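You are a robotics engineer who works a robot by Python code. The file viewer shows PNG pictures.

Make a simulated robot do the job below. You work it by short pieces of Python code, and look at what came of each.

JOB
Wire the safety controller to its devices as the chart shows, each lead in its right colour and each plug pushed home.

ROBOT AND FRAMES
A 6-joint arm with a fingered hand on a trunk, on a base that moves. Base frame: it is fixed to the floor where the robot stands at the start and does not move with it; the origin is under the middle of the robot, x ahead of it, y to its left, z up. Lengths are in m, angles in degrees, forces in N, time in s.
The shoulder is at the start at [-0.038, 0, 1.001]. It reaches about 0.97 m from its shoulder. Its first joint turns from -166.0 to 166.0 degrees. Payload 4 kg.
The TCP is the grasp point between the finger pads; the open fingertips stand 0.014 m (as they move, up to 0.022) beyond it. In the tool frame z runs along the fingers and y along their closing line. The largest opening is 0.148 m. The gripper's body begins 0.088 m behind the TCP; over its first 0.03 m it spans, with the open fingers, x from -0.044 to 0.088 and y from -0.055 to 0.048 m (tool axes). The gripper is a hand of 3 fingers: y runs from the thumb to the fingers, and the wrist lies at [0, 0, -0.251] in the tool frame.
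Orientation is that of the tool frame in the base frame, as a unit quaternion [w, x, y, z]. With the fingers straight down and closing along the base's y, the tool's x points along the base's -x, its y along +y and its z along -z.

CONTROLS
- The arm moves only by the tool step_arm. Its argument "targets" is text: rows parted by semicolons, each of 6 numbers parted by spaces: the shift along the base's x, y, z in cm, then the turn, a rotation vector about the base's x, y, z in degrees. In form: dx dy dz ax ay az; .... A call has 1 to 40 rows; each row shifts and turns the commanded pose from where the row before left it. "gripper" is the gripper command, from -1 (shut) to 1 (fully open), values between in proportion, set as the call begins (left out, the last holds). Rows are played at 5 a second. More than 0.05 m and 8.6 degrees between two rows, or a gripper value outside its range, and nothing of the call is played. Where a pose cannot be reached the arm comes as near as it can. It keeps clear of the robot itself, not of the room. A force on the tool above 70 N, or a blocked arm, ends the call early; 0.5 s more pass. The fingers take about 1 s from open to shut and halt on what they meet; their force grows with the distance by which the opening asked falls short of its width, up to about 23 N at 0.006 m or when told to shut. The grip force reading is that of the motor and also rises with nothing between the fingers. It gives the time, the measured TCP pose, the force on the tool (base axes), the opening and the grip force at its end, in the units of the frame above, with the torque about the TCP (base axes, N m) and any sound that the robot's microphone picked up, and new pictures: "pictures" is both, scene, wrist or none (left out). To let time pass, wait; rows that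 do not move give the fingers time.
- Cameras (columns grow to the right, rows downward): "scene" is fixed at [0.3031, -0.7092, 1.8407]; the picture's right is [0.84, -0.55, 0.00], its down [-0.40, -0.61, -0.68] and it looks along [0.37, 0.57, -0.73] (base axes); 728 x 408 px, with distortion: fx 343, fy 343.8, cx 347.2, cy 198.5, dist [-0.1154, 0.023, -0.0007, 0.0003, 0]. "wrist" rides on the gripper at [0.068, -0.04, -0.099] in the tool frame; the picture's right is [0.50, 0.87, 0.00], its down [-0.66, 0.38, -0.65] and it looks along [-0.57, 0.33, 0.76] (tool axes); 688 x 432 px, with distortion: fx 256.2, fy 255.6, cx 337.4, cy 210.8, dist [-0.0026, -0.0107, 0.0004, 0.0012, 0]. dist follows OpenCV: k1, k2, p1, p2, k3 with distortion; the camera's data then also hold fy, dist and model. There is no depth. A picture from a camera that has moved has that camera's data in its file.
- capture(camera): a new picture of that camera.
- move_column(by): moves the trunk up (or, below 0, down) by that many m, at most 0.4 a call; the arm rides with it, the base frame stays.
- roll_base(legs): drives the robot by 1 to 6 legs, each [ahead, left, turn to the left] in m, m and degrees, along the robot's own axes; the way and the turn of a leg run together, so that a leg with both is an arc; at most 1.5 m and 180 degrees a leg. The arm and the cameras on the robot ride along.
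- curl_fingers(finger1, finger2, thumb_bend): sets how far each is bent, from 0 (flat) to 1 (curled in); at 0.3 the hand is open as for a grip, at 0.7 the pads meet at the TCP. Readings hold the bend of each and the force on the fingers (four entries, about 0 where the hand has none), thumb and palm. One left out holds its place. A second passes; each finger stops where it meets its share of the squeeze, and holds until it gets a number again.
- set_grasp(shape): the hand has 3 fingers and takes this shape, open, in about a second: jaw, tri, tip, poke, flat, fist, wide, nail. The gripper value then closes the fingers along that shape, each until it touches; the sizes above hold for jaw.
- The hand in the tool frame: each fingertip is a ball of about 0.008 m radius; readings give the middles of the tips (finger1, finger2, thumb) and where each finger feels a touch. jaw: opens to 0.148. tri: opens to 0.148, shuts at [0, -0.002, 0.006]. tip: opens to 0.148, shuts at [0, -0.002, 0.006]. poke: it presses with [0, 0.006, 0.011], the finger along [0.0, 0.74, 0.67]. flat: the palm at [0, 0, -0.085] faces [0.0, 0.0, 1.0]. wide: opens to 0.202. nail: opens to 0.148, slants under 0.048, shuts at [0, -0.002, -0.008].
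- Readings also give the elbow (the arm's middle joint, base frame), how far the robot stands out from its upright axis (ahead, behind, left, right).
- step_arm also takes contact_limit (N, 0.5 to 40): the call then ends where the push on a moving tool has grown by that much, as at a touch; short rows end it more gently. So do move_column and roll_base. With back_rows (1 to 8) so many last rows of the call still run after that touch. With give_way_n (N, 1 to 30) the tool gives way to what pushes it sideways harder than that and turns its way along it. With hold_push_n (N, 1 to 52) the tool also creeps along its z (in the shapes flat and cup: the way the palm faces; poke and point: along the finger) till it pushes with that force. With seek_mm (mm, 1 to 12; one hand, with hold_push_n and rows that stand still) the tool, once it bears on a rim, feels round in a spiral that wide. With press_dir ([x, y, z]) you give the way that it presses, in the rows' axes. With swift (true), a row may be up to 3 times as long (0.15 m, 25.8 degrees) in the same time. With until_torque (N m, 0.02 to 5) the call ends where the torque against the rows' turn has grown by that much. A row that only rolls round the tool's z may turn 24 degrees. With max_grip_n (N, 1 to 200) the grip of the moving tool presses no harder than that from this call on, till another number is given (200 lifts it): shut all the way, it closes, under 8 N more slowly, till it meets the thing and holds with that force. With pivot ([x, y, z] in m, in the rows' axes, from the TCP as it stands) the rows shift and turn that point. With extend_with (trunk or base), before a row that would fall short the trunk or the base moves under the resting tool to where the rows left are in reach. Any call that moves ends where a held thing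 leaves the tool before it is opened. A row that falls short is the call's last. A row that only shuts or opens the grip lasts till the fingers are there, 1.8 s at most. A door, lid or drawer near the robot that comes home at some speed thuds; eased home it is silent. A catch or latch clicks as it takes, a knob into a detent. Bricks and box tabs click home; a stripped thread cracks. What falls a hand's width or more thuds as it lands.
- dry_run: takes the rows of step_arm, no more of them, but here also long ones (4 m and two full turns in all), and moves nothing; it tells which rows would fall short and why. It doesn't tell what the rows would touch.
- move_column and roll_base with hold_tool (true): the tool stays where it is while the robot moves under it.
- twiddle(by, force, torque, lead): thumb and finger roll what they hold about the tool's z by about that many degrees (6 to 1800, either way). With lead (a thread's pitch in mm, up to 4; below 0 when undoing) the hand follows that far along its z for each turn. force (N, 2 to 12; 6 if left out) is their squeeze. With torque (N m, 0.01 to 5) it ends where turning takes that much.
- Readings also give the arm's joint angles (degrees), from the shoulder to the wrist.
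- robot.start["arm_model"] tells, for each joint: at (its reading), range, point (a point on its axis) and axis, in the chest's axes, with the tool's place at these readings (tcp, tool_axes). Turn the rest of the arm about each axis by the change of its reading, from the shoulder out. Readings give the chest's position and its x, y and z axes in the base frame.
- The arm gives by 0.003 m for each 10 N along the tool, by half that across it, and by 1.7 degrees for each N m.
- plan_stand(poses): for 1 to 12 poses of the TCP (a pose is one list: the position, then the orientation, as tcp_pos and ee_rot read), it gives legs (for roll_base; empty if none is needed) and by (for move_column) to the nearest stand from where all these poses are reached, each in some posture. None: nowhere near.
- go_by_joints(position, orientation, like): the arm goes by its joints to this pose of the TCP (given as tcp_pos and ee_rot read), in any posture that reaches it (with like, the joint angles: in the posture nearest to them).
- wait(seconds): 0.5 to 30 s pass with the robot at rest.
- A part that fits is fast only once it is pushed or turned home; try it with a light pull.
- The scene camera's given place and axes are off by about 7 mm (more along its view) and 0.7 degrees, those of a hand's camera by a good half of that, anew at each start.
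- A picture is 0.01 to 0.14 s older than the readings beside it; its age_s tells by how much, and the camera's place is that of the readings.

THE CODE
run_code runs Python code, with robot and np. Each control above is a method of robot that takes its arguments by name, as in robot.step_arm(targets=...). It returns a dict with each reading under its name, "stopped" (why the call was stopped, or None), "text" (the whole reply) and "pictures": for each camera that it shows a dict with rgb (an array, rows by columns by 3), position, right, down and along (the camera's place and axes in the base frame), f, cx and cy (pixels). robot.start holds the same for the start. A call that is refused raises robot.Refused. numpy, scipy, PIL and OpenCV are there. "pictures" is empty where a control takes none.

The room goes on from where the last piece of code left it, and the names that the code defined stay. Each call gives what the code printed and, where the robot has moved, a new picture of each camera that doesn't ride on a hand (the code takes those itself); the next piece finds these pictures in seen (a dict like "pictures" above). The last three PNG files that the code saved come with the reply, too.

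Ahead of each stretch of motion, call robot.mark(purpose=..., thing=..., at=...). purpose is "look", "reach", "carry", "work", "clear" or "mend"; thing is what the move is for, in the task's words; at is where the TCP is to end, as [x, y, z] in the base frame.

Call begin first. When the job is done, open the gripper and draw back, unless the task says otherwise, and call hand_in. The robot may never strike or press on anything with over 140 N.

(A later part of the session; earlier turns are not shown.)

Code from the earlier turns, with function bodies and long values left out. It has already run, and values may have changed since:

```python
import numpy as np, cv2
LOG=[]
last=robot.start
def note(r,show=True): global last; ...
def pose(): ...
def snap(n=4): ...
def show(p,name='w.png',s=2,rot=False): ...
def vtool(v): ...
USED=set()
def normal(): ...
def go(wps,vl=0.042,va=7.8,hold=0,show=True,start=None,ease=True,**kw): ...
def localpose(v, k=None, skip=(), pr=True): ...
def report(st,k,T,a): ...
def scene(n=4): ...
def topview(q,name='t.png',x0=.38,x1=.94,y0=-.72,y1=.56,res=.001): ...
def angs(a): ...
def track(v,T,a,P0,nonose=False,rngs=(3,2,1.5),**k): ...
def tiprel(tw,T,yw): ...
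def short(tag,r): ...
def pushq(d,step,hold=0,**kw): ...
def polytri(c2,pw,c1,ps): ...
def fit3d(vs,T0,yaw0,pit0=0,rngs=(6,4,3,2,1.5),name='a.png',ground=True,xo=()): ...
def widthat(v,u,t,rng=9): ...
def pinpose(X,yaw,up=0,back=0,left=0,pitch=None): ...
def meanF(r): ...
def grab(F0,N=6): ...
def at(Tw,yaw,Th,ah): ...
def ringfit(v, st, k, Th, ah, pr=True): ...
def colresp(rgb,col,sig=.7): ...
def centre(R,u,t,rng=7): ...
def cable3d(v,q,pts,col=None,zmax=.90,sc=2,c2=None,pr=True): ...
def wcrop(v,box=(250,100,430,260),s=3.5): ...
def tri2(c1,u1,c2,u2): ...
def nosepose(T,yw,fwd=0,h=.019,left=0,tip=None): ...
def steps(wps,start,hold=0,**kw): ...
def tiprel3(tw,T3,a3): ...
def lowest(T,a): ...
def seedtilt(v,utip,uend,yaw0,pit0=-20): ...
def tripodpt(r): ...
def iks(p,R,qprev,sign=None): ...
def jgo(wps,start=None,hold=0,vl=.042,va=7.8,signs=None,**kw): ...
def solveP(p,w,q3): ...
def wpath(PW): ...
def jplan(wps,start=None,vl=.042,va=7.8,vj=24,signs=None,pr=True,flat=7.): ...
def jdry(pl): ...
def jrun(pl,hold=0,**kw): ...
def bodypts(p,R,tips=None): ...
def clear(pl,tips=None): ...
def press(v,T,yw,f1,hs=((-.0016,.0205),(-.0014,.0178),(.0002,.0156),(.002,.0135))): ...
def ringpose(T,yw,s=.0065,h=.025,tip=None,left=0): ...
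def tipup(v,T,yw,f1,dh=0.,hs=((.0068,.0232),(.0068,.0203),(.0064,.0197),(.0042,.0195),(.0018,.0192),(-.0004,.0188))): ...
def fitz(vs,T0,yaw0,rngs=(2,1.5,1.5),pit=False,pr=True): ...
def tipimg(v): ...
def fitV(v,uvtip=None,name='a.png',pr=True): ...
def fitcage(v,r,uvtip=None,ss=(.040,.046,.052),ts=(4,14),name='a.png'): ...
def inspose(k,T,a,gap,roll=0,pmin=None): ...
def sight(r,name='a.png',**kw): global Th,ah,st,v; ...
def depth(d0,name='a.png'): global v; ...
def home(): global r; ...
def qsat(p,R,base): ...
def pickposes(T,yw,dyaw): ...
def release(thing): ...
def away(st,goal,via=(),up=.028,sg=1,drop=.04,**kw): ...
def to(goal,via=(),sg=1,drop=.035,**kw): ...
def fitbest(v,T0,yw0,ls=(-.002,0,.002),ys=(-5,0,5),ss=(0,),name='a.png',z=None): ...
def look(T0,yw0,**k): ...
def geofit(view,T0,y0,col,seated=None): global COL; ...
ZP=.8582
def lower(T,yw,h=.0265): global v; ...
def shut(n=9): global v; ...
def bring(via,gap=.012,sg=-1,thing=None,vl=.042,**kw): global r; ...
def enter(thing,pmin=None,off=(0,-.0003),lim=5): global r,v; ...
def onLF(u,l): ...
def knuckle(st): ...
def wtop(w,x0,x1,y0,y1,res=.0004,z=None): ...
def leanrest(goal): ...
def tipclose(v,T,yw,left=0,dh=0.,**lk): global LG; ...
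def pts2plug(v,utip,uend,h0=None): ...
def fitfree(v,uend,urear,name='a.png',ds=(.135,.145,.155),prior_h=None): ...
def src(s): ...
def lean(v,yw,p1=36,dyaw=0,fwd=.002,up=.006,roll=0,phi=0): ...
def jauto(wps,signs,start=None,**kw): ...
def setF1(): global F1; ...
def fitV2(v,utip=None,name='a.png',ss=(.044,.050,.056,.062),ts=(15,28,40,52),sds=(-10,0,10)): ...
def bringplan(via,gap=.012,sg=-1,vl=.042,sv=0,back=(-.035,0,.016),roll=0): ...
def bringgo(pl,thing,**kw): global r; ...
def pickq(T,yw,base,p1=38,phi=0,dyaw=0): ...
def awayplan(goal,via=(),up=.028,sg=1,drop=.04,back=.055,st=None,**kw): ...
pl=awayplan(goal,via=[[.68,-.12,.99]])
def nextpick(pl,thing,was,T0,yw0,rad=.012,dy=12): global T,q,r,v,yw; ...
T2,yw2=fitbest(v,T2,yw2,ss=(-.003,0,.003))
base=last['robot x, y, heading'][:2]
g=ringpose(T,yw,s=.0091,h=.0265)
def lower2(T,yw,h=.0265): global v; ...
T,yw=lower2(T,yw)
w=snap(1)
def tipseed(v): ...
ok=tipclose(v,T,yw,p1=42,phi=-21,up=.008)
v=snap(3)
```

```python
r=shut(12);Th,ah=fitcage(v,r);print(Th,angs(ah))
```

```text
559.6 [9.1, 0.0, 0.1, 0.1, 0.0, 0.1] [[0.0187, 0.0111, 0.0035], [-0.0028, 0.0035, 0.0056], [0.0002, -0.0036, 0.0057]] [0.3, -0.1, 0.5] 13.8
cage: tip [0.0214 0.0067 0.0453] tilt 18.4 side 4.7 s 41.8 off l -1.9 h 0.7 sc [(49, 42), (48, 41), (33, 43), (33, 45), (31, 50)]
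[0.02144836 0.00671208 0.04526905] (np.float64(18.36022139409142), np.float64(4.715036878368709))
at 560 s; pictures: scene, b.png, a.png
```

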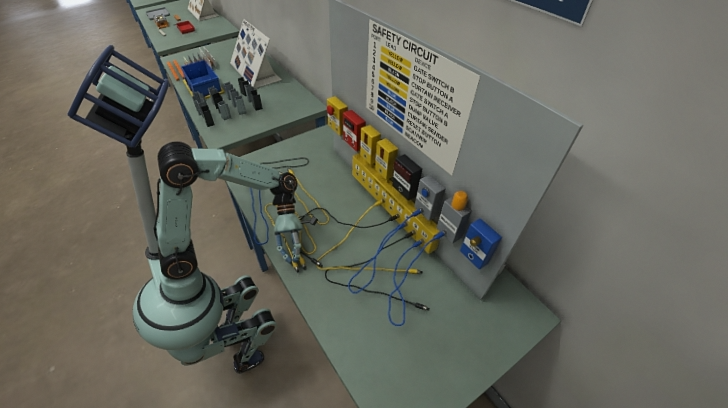

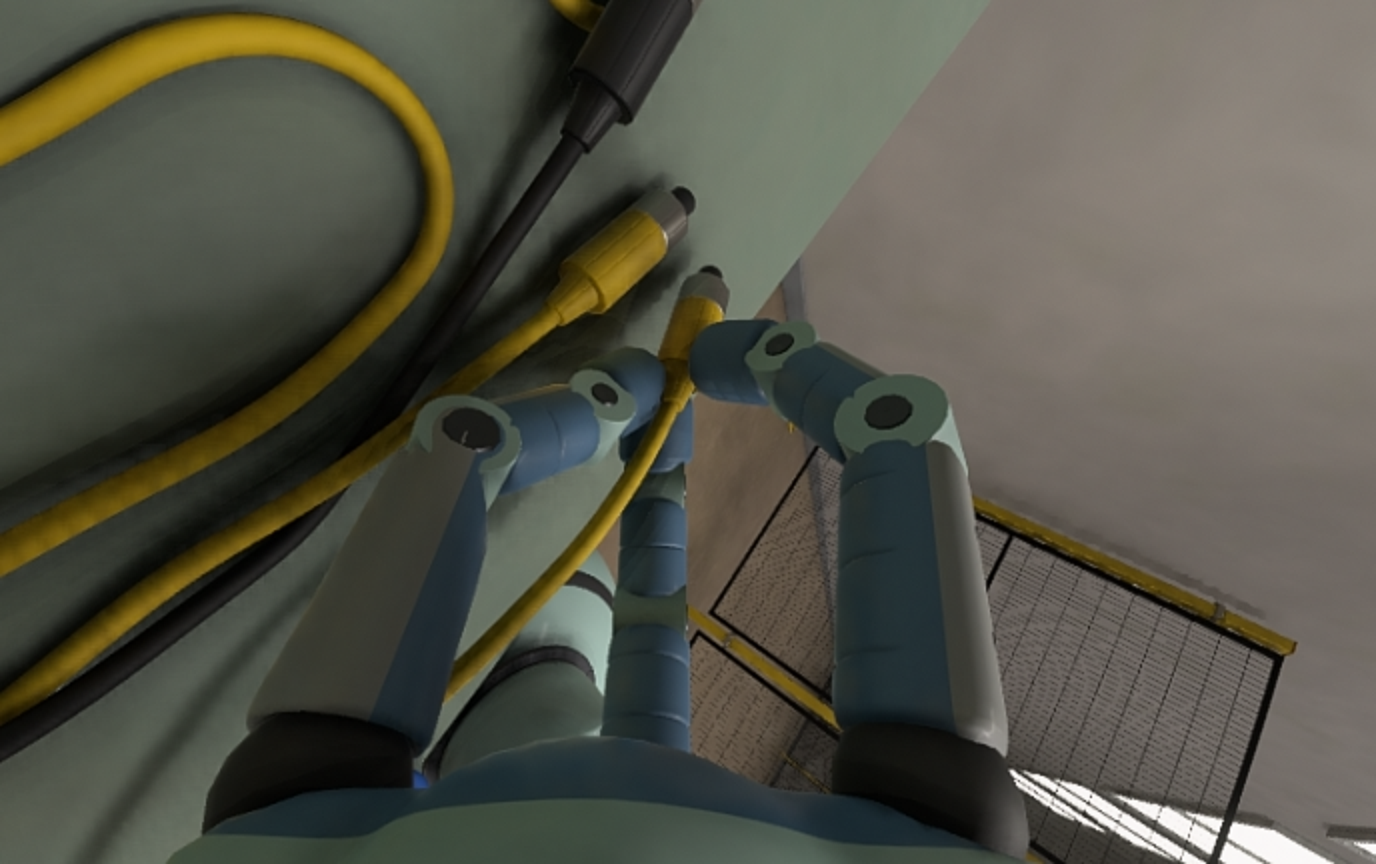

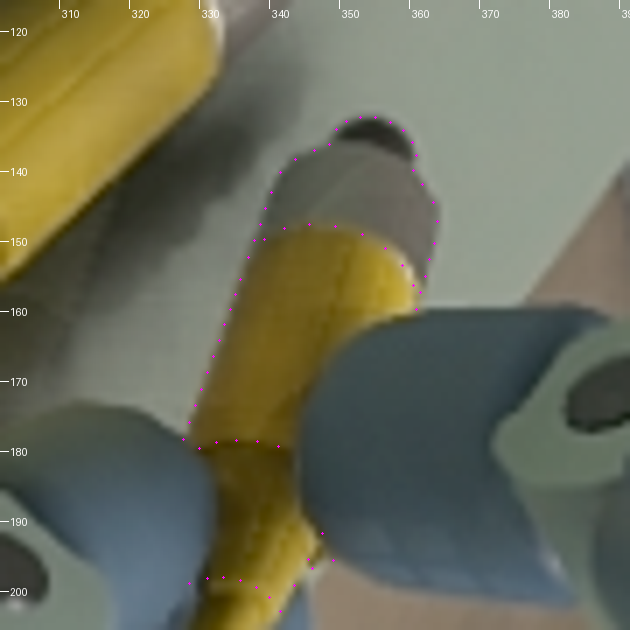

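```python
k='4';p,R=vtool(v)
pl=bringplan([(p+[0,.003,.035],R),[.60,-.06,.975],[.70,-.03,.98]],vl=.036,back=(-.035,0,.025))
print([np.round(x[0],3).tolist() for x in pl[0]])
e=bringgo(pl,'yellow lead to port 4')
```

```text
Traceback (most recent call last):
  File "code281", line 2, in <module>
    pl=bringplan([(p+[0,.003,.035],R),[.60,-.06,.975],[.70,-.03,.98]],vl=.036,back=(-.035,0,.025))
  File "code269", line 3, in bringplan
    pl=jauto(wps,[sv]*(len(wps)-2)+[sg,sg],start=vtool(v),vl=vl)
  File "code263", line 5, in jauto
    pl=jplan(wps,start=start,signs=signs,va=va,flat=flat,pr=False,**kw);Q=jplan.Q;m=np.abs(Q[:,4]).min();cross=(np.diff(np.sign(Q[:,4]))!=0).any()
  File "code167", line 9, in jplan
    if not c_: raise Exception('out of reach: %s'%np.round(p,3))
               ^^^^^^^^^^^^^^^^^^^^^^^^^^^^^^^^^^^^^^^^^^^^^^^^^
Exception: out of reach: [ 0.508 -0.065  0.911]
at 560 s; pictures: none, as the robot has not moved
```

```python
pl=bringplan([list(p+[0,.003,.04]),[.60,-.06,.975],[.70,-.03,.98]],vl=.036,back=(-.035,0,.025))
print([np.round(x[0],3).tolist() for x in pl[0]]);print('nose',[np.round(x[0]+x[1]@Th,3).tolist() for x in pl[0]])
```

```text
rows 16 q end [ 20.  10. 113. -27. -32.  82.] J4 [-47, -46, -44, -43, -41, -39, -37, -36, -34, -32, -32, -32, -32, -29, -27, -27] J5 [72, 67, 61, 54, 48, 41, 33, 26, 19, 11, 3, -6, -16, -25, -33, -32] J6 range 82.0 162.0 pitch [42, 46, 49, 50, 50, 48, 46, 43, 40, 36, 33, 30, 26, 22, 18, 18]
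max x [0.641, 0.632, 0.628, 0.632, 0.639, 0.646, 0.654, 0.664, 0.675, 0.699, 0.727, 0.755, 0.784, 0.812, 0.841, 0.859] 
lowest mm [17, 38, 54, 68, 81, 95, 105, 110, 112, 112, 105, 91, 73, 53, 34, 32]
[[0.508, -0.067, 0.886], [0.509, -0.066, 0.905], [0.518, -0.065, 0.921], [0.536, -0.064, 0.934], [0.556, -0.062, 0.947], [0.578, -0.061, 0.961], [0.6, -0.058, 0.971], [0.625, -0.053, 0.976], [0.65, -0.045, 0.978], [0.677, -0.037, 0.979], [0.704, -0.03, 0.974], [0.732, -0.024, 0.962], [0.761, -0.018, 0.945], [0.79, -0.015, 0.927], [0.82, -0.014, 0.911], [0.838, -0.015, 0.909]]
nose [[0.505, -0.115, 0.869], [0.511, -0.113, 0.885], [0.526, -0.11, 0.9], [0.55, -0.107, 0.913], [0.577, -0.104, 0.926], [0.604, -0.1, 0.942], [0.632, -0.094, 0.954], [0.661, -0.085, 0.962], [0.691, -0.073, 0.965], [0.72, -0.061, 0.969], [0.75, -0.049, 0.968], [0.781, -0.037, 0.958], [0.811, -0.027, 0.945], [0.84, -0.019, 0.93], [0.871, -0.014, 0.918], [0.888, -0.014, 0.916]]
at 560 s; pictures: scene
```

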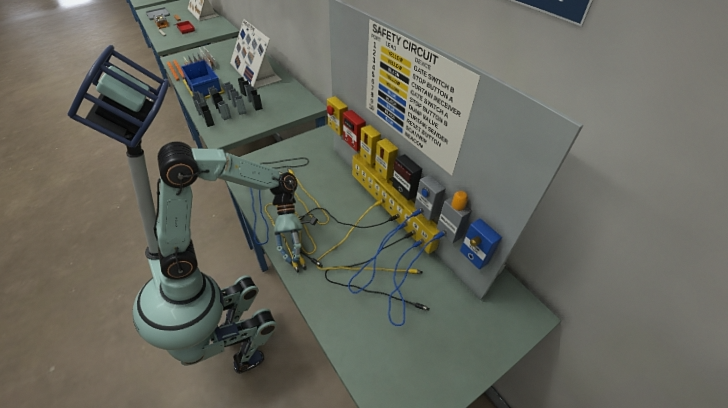

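```python
pl=bringplan([list(p+[0,.003,.04]),[.60,-.06,.975],[.70,-.03,.98]],gap=.02,vl=.036,back=(-.035,0,.025))
e=bringgo(pl,'yellow lead to port 4');print(last['fingertips'])
```

```text
rows 16 q end [ 20.   9. 115. -27. -33.  82.] J4 [-47, -46, -45, -43, -42, -40, -38, -37, -35, -33, -33, -33, -32, -29, -27, -27] J5 [72, 67, 61, 55, 48, 41, 34, 27, 20, 12, 4, -5, -14, -23, -33, -33] J6 range 82.0 162.0 pitch [42, 46, 49, 50, 50, 48, 45, 43, 40, 37, 33, 30, 27, 23, 18, 18]
max x [0.641, 0.632, 0.628, 0.632, 0.638, 0.645, 0.653, 0.662, 0.673, 0.695, 0.722, 0.75, 0.778, 0.806, 0.834, 0.851] 
lowest mm [17, 37, 54, 67, 80, 94, 104, 110, 111, 112, 106, 94, 76, 57, 36, 32]
moved | t 563.5 None err mm 3.0 deg 0.2 q [20.1, 9.2, 0.0, 114.9, -27.2, -32.8, 82.2] F [-0.8, -0.1, 0.1] ff [3.7, 0.1, 0.1, 0.0, 0.1, 0.0] []
tip tool [0.0202 0.0031 0.052 ] uv [348.3 131.7] tilt 14.1 side 9.4 s 0.0482 pinch-axis l -0.1 h 0.6 sc 23.6 35 bias [-0.05]
holes ['3', '4', 'receiver', 'scanner'] shift [-1.  -0.6  0.7] [ 0.04 -0.07 -0.02] maxres 3.2
nose rel. hole: in -16.5 left 1.2 up -2.8 mm; axis left 4.8 up -4.1 deg
ring shift mm [0.   0.13 0.02] pts [48, 47] score 276
nose rel. hole: in -16.5 left 1.2 up -3.0 mm; axis left 4.8 up -4.1 deg
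[[0.0148, 0.0091, 0.004], [-0.0016, 0.0038, 0.0059], [0.0007, -0.0029, 0.0051]]
at 563 s; pictures: scene, b.png, a.png
```

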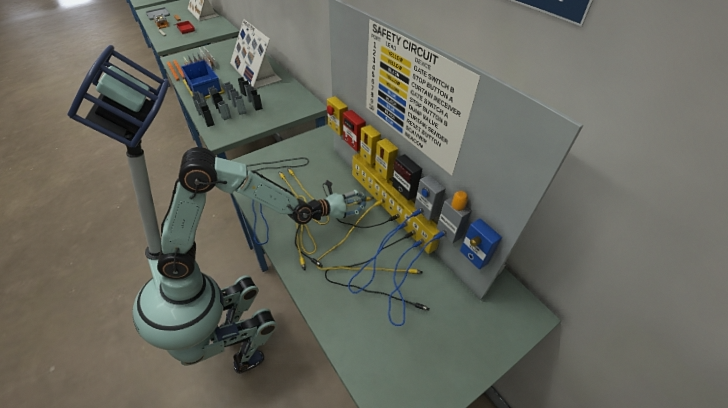

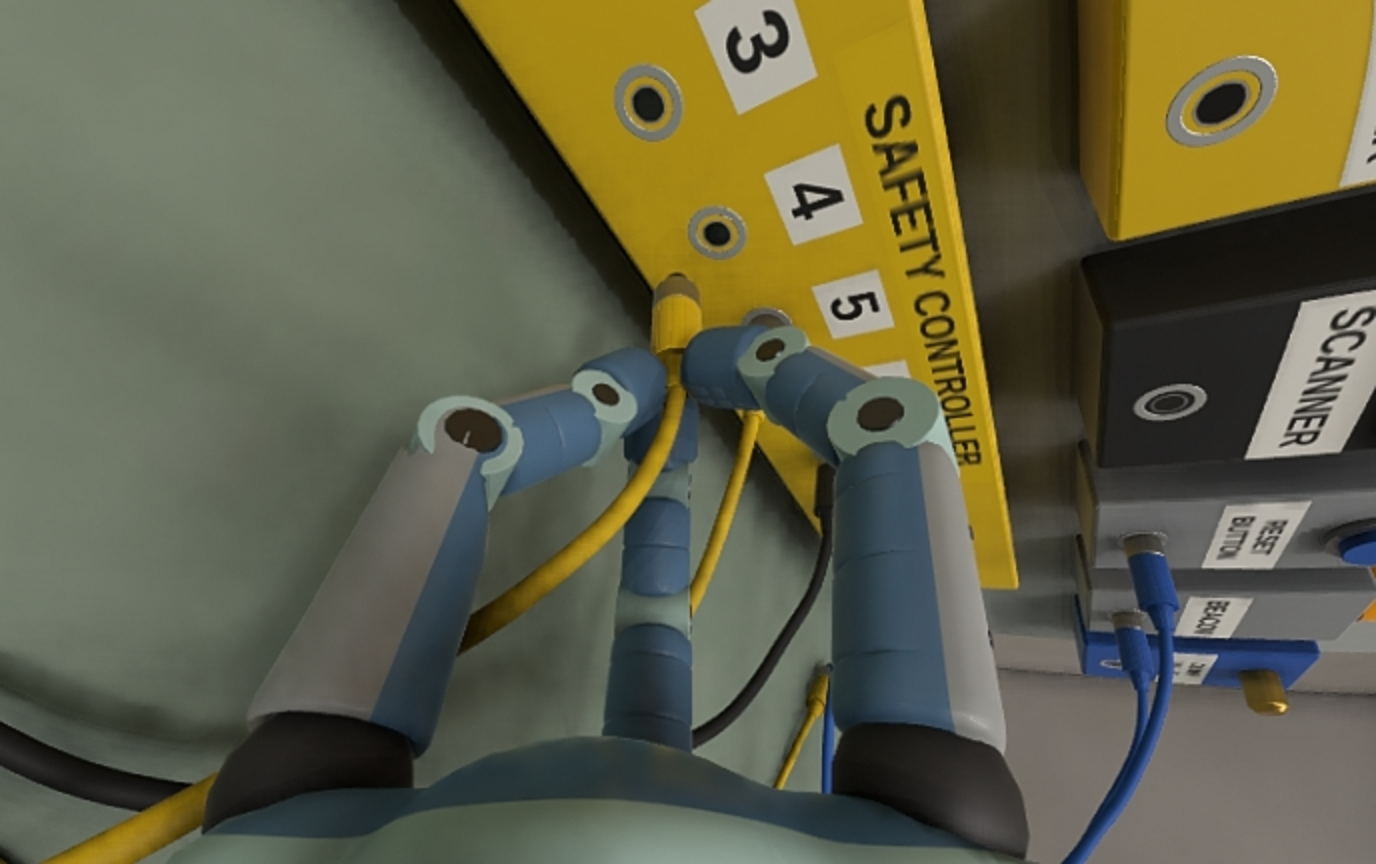

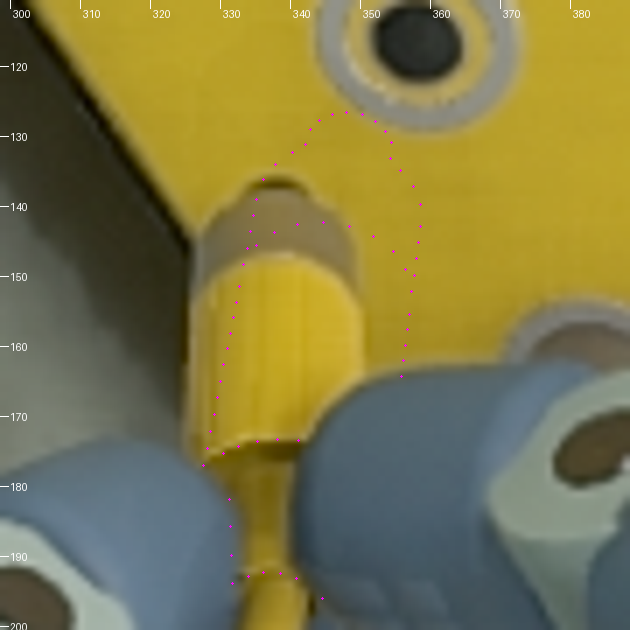

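```python
c_=robot.capture(camera='wrist');print([x for x in c_ if x!='pictures'],c_.get('time'))
v=snap(3);Th,ah=fitcage(v,last,np.array([338,141.5]))
st=localpose(v,k);report(st,k,Th,ah);st=ringfit(v,st,k,Th,ah);e=report(st,k,Th,ah)
```

```text
['stopped', 'text', 'taken'] None
cage: tip [0.0117 0.0002 0.0511] tilt 2.6 side 5.4 s 45.7 off l -1.9 h -0.2 sc [(48, 46), (48, 46), (48, 46), (26, 46), (24, 48)]
holes ['3', '4', 'receiver', 'scanner'] shift [-1.  -0.6  0.7] [ 0.04 -0.07 -0.02] maxres 3.3
nose rel. hole: in -20.3 left -0.4 up -10.9 mm; axis left 0.7 up -15.3 deg
ring shift mm [0.   0.14 0.01] pts [48, 48] score 271
nose rel. hole: in -20.3 left -0.4 up -11.0 mm; axis left 0.7 up -15.3 deg
at 563 s; pictures: a.png
```

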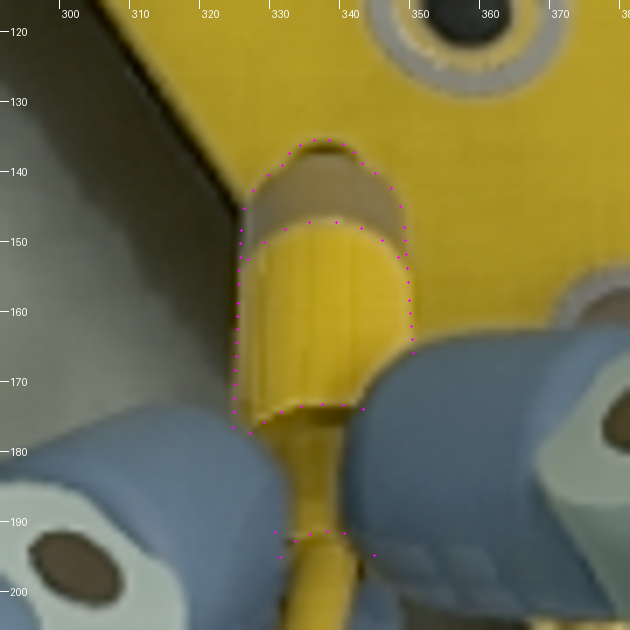

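```python
def approach(gap=.010,pmin=None):
    global r
    g=inspose(k,Th,ah,gap,pmin=pmin);r=go([g],vl=.007,va=3.,start=st,hold=2,show=False);short('approach',r);print(r['fingertips']);return sight(r)
e=approach(.010,8.5)
```

```text
approach | t 564.9 stop False F [1.2, 0.5, -1.3] ff [4.1, 0.0, 0.0, 0.0, 0.0, 0.1] []
[[0.0148, 0.0091, 0.004], [-0.0016, 0.0038, 0.0059], [-0.0002, -0.0029, 0.0062]]
tip tool [0.0113 0.0001 0.0517] uv [337.1 140.9] tilt 1.5 side 5.3 s 0.0460 pinch-axis l -2.0 h -0.7 sc 43.5 58 bias [-0.12]
holes ['3', '4', 'receiver', 'scanner'] shift [-0.9  0.5  0.1] [ 0.02 -0.04  0.01] maxres 2.9
nose rel. hole: in -8.9 left -0.8 up 0.1 mm; axis left -0.1 up -6.8 deg
ring shift mm [0.02 0.08 0.08] pts [38, 36] score 206
nose rel. hole: in -8.9 left -0.8 up 0.1 mm; axis left -0.1 up -6.8 deg
at 565 s; pictures: scene, b.png, a.png
```

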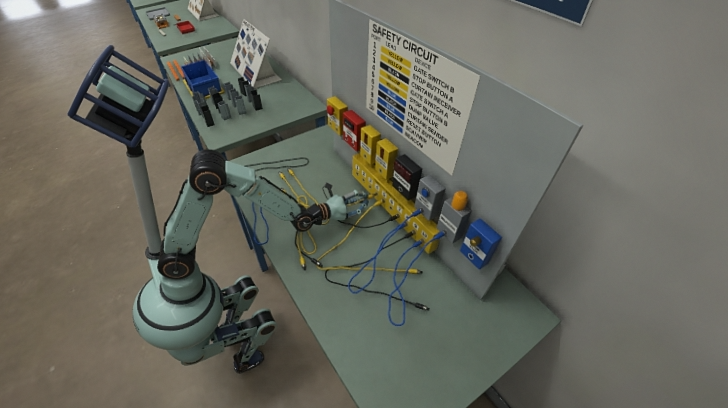

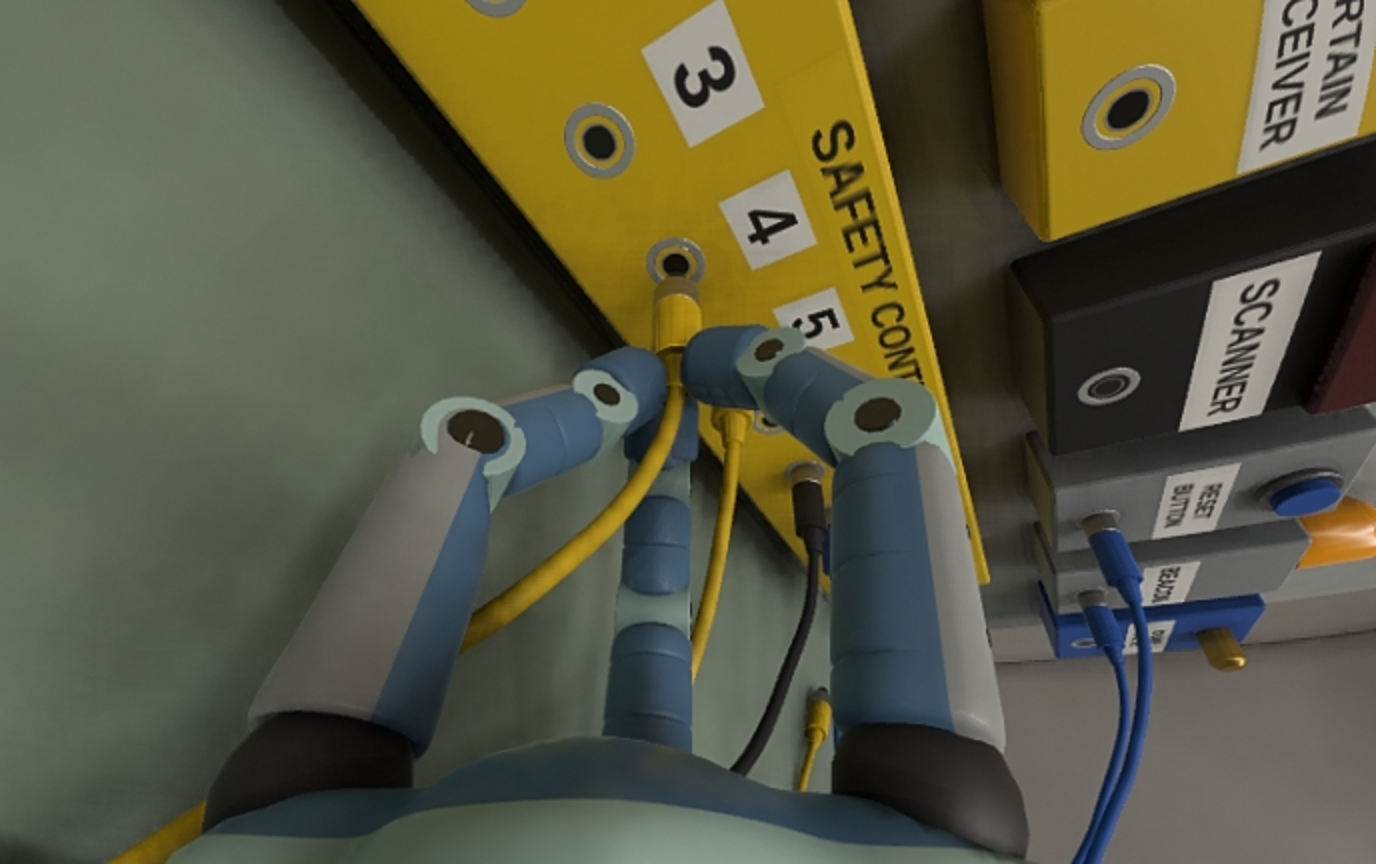

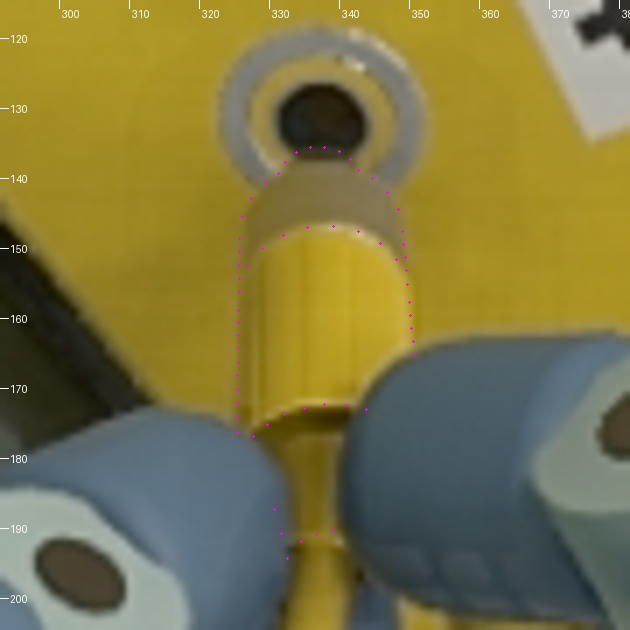

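```python
x_=enter('yellow plug into port 4',pmin=7.5,off=(0,0))
```

```text
push 1 | t 566.3 stop True F [1.7, 0.1, 0.7] ff [7.1, 0.0, 0.1, 0.0, 0.1, 0.0] []
holes ['3', 'receiver', 'scanner'] shift [-1.5 -1.4  0.6] [ 0.   -0.04 -0.01] maxres 2.5
nose rel. hole: in -2.0 left 0.2 up -0.8 mm; axis left -0.1 up -6.4 deg
in socket: depth 2.2 left -0.2 up 0.8 mm, axis left 3.4 up -1.0, sc 31.6 n 47
   f1 s 50.9 left 1.7 up 11.7  to face 48.5
   f2 s 51.6 left -2.0 up -5.3  to face 49.3
   th s 50.6 left 4.3 up -7.5  to face 48.7
at 566 s; pictures: scene, a.png
```

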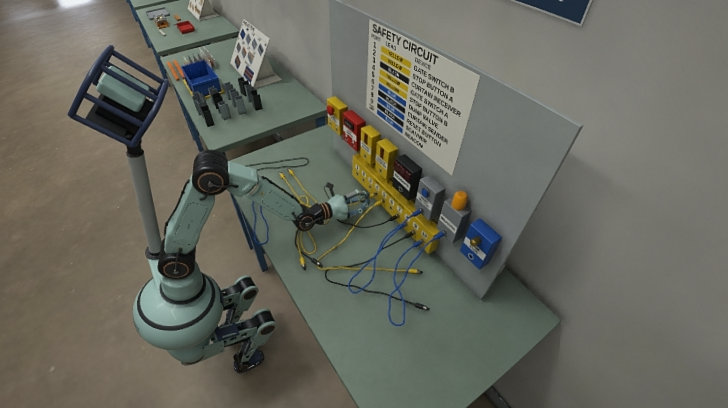

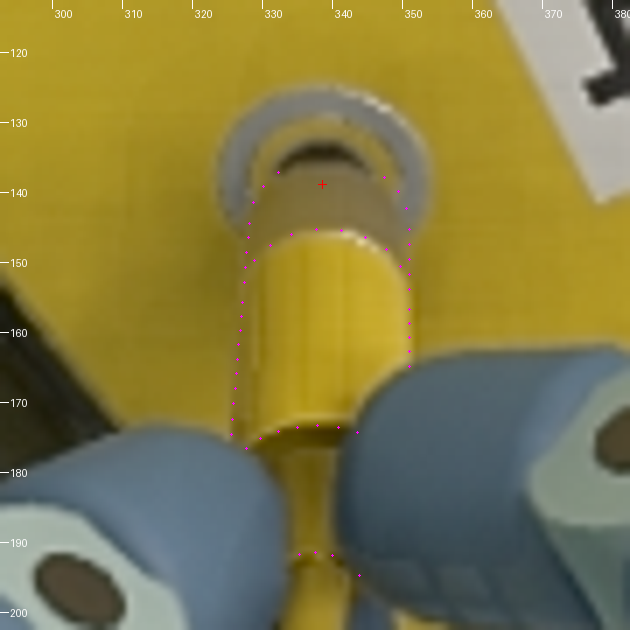

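```python
print(r['text'].split('\n')[0:3])
Th,ah,im=track(v,Th,ah,tripodpt(r),ps=(.0012,.0012),as_=.3,rngs=(3,2,1.5),nonose=True);st=localpose(v,k,skip=(k,));report(st,k,Th,ah);st=ringfit(v,st,k,Th,ah);e=report(st,k,Th,ah);im.save('a.png');print(r['fingertips'])
wcrop(v,(310,115,370,165),14).save('b.png')
```

```text
['time: 566.3', 'tcp_pos: [0.8463, -0.0145, 0.9126]', 'ee_rot: [0.21, 0.736, 0.16, 0.623]']
tip tool [0.0131 0.0001 0.0528] uv [338.5 137.8] tilt 4.1 side 7.7 s 0.0474 pinch-axis l -0.8 h -0.2 sc 33.7 46 bias [-0.02]
holes ['3', 'receiver', 'scanner'] shift [-1.5 -1.4  0.6] [ 0.   -0.04 -0.01] maxres 2.5
nose rel. hole: in -0.5 left 1.0 up 0.6 mm; axis left 2.4 up -3.9 deg
ring shift mm [ 0.3   0.33 -0.05] pts [0, 31] score 68
nose rel. hole: in -0.5 left 0.7 up 0.2 mm; axis left 2.4 up -3.9 deg
[[0.0148, 0.0091, 0.004], [-0.0016, 0.0038, 0.0059], [-0.0002, -0.0029, 0.0062]]
at 566 s; pictures: a.png, b.png
```

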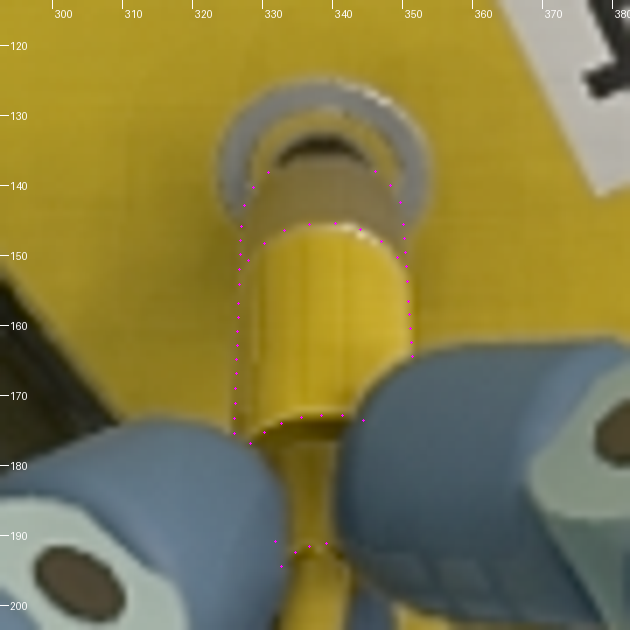

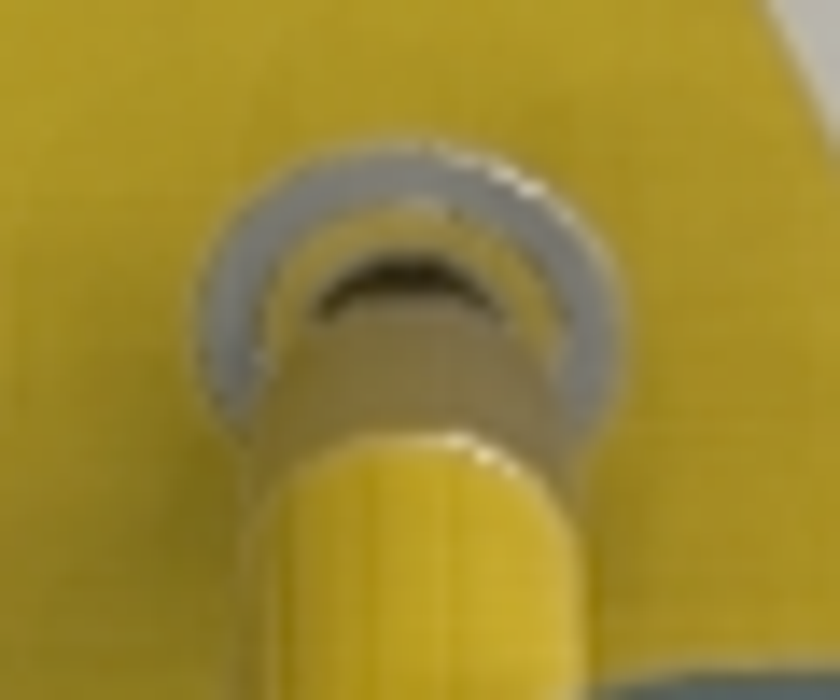

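```python
r=pushq(.008,.0027,contact_limit=8);short('push 1b',r);x_=depth(.004)
```

```text
push 1b | t 567.6 stop True F [-2.3, -0.8, 0.1] ff [8.8, 0.1, 0.0, 0.1, 0.0, 0.0] []
holes ['3', 'receiver', 'scanner'] shift [-0.9  1.3  0.6] [ 0.01 -0.04  0.01] maxres 3.3
nose rel. hole: in 2.7 left 0.6 up 0.3 mm; axis left 2.3 up -3.7 deg
in socket: depth 3.9 left 0.3 up 0.1 mm, axis left 3.5 up -4.2, sc 36.0 n 47
   f1 s 50.1 left 0.8 up 9.5  to face 45.3
   f2 s 49.5 left -4.0 up -6.1  to face 45.6
   th s 48.6 left 3.3 up -9.6  to face 45.5
at 568 s; pictures: scene, a.png
```

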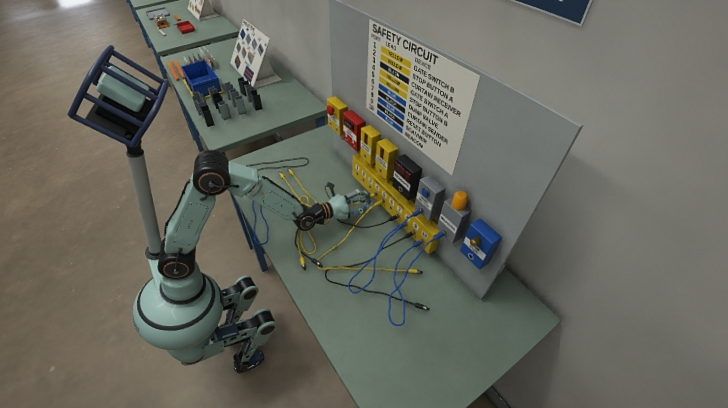

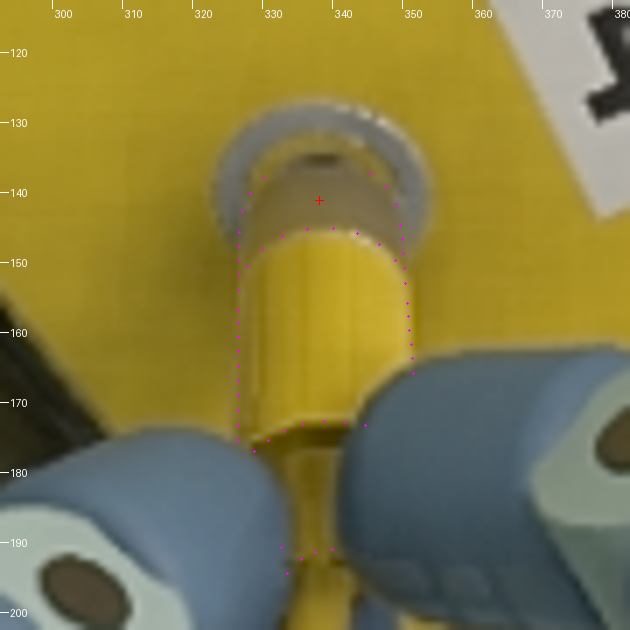

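```python
def home2(dl=0,dz=0):
    global r
    n=normal();l=np.cross([0,0,1.],n);L=[]
    for i in range(4):
        d=n*.00325+(l*dl+np.array([0,0,dz]))*(.5 if i<2 else 0);L.append('%.4f %.4f %.4f 0 0 0'%tuple(d*100))
    r=note(robot.step_arm(targets=';'.join(L),contact_limit=16),False);short('push 2',r)
    if 'snap' not in r['text']: print('NO SNAP');depth(.005);return False
    F=-np.array(r['ft_force'])@normal();d=-(F+4.)/1.75*1e-3
    r=pushq(d,.0035,hold=1);print('pull %.1f mm'%(d*1e3),r['ft_force'],r['finger forces'])
    x_=depth(.008);ok=x_[0]>.0066 and np.array(r['ft_force'])@normal()>1.
    if ok: USED.add(k)
    print('HOLDS' if ok else 'CHECK');return ok
ok=home2(.0012,-.0018);q=scene();topview(q,'t.png')
```

```text
push 2 | t 569.1 stop True F [-5.5, 0.9, -0.6] ff [11.0, 0.0, 0.0, 0.1, 0.0, 0.0] ['heard: snap']
pull -5.4 mm [5.8, -1.3, -0.5] [7.6, 0.1, 0.0, 0.0, 0.0, 0.0]
holes ['3', 'receiver', 'scanner'] shift [-0.4 -1.   0.5] [-0.01 -0.03  0.  ] maxres 2.6
nose rel. hole: in 6.6 left 2.9 up -0.8 mm; axis left 2.4 up -3.8 deg
in socket: depth 8.8 left 0.4 up -0.1 mm, axis left 0.8 up -3.9, sc 37.0 n 48
   f1 s 50.9 left 0.7 up 9.1  to face 41.4
   f2 s 50.4 left -4.3 up -6.6  to face 41.9
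   th s 49.7 left 3.3 up -10.0  to face 41.6
HOLDS
at 573 s; pictures: scene, a.png, t.png
```

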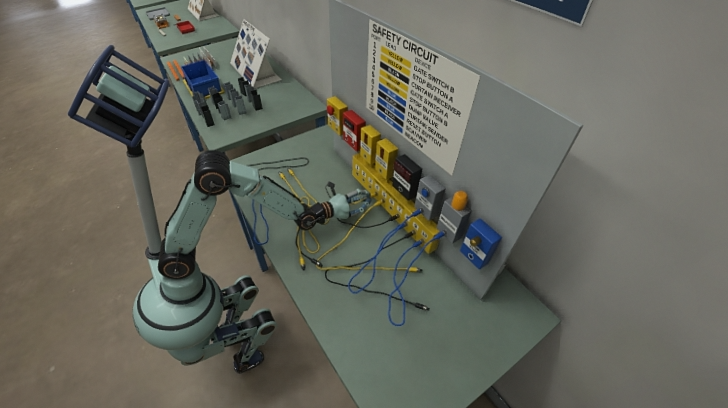

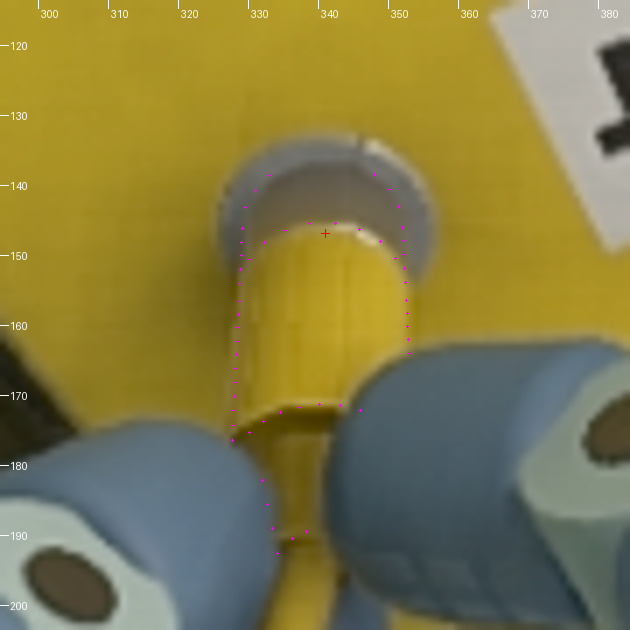

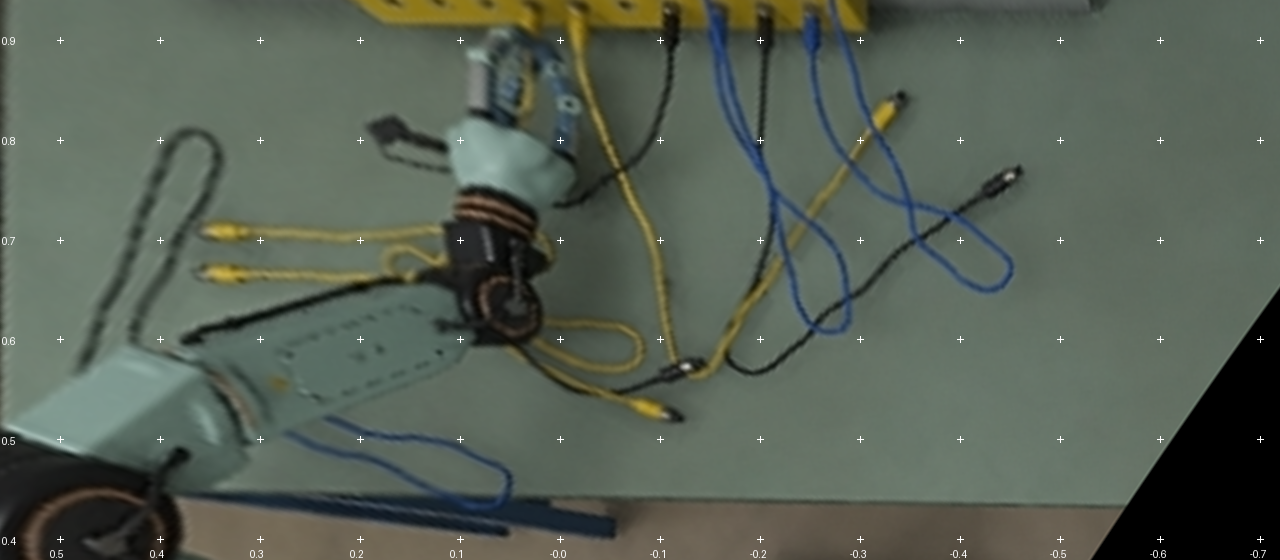

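```python
COL='yellow';T0=np.array([.711,.361,ZP]);yw0=89
goal=ringpose(T0,yw0,s=.009,h=.045)
pl=awayplan(goal,via=[[.735,.09,1.0],[.72,.23,.98]],drop=.035)
if pl: nextpick(pl,'yellow lead','yellow plug in port 4',T0,yw0,rad=.012)
```

```text
7.5 7.0 would fall short: row 7, 8, 9, 10, 11, 12, 13 (row 7: the arm can't take that pose from this posture; short by
7.5 11.0 would fall short: row 7, 8, 9, 10, 11, 12, 13, 14, 15 (row 7: the arm can't take that pose from this posture; 
7.8 11.0 would fall short: row 7, 8, 9, 10, 11, 12, 13, 14, 15, 16, 17, 18 (row 7: the arm can't take that pose from th
7.8 7.0 would fall short: row 7, 8, 9, 10, 11, 12, 13, 14, 15, 16, 17, 18 (row 7: the arm can't take that pose from th
6.9 7.0 would fall short: row 7, 8, 9, 10, 11, 12, 13, 14, 15, 16, 17 (row 7: the arm can't take that pose from this p
6.9 11.0 would fall short: row 7 (row 7: the arm can't take that pose from this posture; short by 0.007 m and 2.0 degre
7.2 7.0 would fall short: row 7, 8, 9, 10, 11, 12, 13, 14 (row 7: the arm can't take that pose from this posture; shor
7.2 11.0 would fall short: row 7 (row 7: the arm can't take that pose from this posture; short by 0.007 m and 2.0 degre
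6.6 11.0 would fall short: row 8 (row 8: the arm can't take that pose from this posture; short by 0.023 m and 6.0 degre
6.6 7.0 would fall short: row 8 (row 8: the arm can't take that pose from this posture; short by 0.024 m and 6.0 degre
at 595 s; pictures: scene
```

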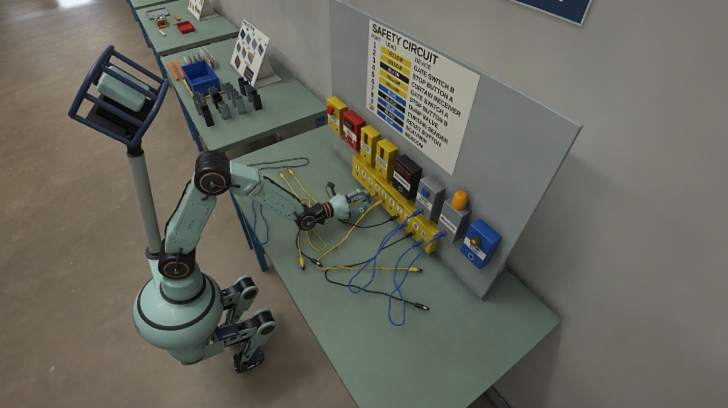

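```python
x_=depth(.008)
release('yellow plug in port 4')
p,R=pose();n=normal()
wps=[(p+[0,0,.028]-n*.006,R),(p+[0,0,.05]-n*.055,None),(np.array([.735,.09,1.0]),None),(np.array([.72,.23,.98]),None),(goal[0]+[0,0,.035],None),goal]
pl=jplan(wps,signs=[0]*5+[1]);print(jplan.Q.round().astype(int));print([np.round(x[0],3).tolist() for x in pl[0]]);jdry(pl);print(last['joint angles'],last['chest position'],last['trunk travel left (down, up)'])
```

```text
holes ['3', 'receiver', 'scanner'] shift [-0.3 -1.   0.1] [ 0.02 -0.02  0.02] maxres 2.8
nose rel. hole: in 6.1 left 2.4 up -1.1 mm; axis left 2.3 up -3.8 deg
in socket: depth 8.7 left 0.4 up -0.2 mm, axis left 1.1 up -3.7, sc 38.3 n 50
   f1 s 51.3 left 0.5 up 8.9  to face 41.9
   f2 s 50.9 left -4.5 up -6.7  to face 42.4
   th s 50.1 left 3.1 up -10.1  to face 42.0
opened [0.53, 0.66, 0.65] [0.3, 0.0, -0.7] [0.0, 0.1, 0.0, 0.0, 0.0, 0.0]
rows 18 q end [-17.  15.  76.   1.  74. -13.] J4 [-18, -17, -16, -14, -12, -12, -12, -11, -10, -8, -7, -6, -5, -4, -2, -1, 0, 1] J5 [-44, -37, -29, -20, -10, -1, 7, 14, 21, 28, 35, 41, 47, 53, 59, 65, 71, 74] J6 range -13.0 75.0 pitch [8, 11, 15, 20, 24, 29, 33, 38, 43, 48, 52, 57, 62, 68, 73, 78, 83, 85]
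[[ 19  12 115 -18 -44  75]
 [ 19   6 117 -17 -37  70]
 [ 17   0 120 -16 -29  64]
 [ 15  -5 121 -14 -20  57]
 [ 12 -10 121 -12 -10  50]
 [  8 -13 120 -12  -1  44]
 [  4 -15 118 -12   7  39]
 [  1 -15 116 -11  14  34]
 [ -3 -14 112 -10  21  29]
 [ -6 -12 109  -8  28  23]
 [ -8 -10 105  -7  35  18]
 [-11  -8 101  -6  41  13]
 [-13  -5  97  -5  47   8]
 [-15  -1  93  -4  53   4]
 [-16   3  88  -2  59  -1]
 [-17   7  84  -1  65  -6]
 [-17  12  79   0  71 -10]
 [-17  15  76   1  74 -13]]
[[0.846, -0.012, 0.929], [0.823, -0.012, 0.947], [0.799, -0.002, 0.96], [0.778, 0.019, 0.972], [0.761, 0.047, 0.983], [0.745, 0.075, 0.993], [0.735, 0.103, 0.997], [0.731, 0.13, 0.994], [0.728, 0.156, 0.991], [0.725, 0.182, 0.987], [0.722, 0.207, 0.983], [0.72, 0.23, 0.977], [0.717, 0.251, 0.967], [0.715, 0.271, 0.956], [0.712, 0.29, 0.944], [0.711, 0.303, 0.929], [0.71, 0.309, 0.909], [0.71, 0.309, 0.898]]
dry: every row is in reach
[18.4, 15.0, 0.0, 114.6, -16.4, -46.8, 73.2] [0.1448, 0.1491, 0.8916] [-0.04, 0.277]
at 601 s; pictures: scene, a.png
```

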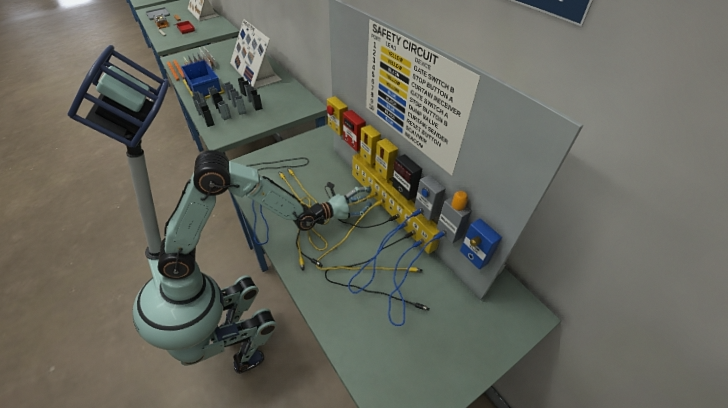

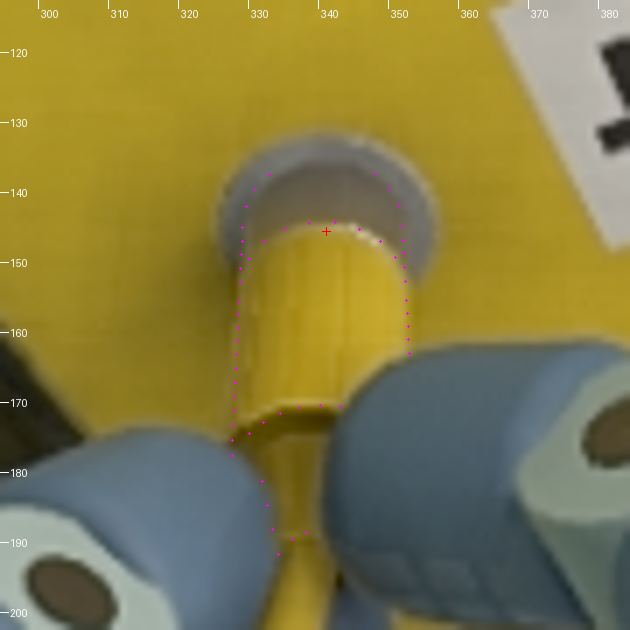

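```python
def gopick(pl,thing,T0,yw0,rad=.012,dy=12):
    global v,T,yw,r,q
    robot.mark(purpose='reach',thing=thing,at=list(map(float,pl[0][-1][0])))
    r=jrun(pl,hold=1)
    if r['stopped'] or jgo.ang>3: v=snap(2);show(v,'b.png');return False
    setF1();v,T,yw=look(T0,yw0,rad=rad,dy=dy);q=scene();topview(q,'t.png');return True
gopick(pl,'yellow lead',T0,yw0)
```

```text
moved | t 605.2 None err mm 1.0 deg 0.3 q [-16.9, 14.4, 0.0, 76.9, 0.7, 74.0, -12.8] F [-0.6, 0.1, 0.6] ff [0.1, 0.0, 0.1, 0.0, 0.0, 0.0] []
seek score 0.85 [0.709  0.36   0.8582] 93.0
plug tip [0.7095 0.3623] yaw 91.0 60 55 sc [44, 40, 40, 39, 39, 38]
at 605 s; pictures: scene, a.png, b.png, t.png
```

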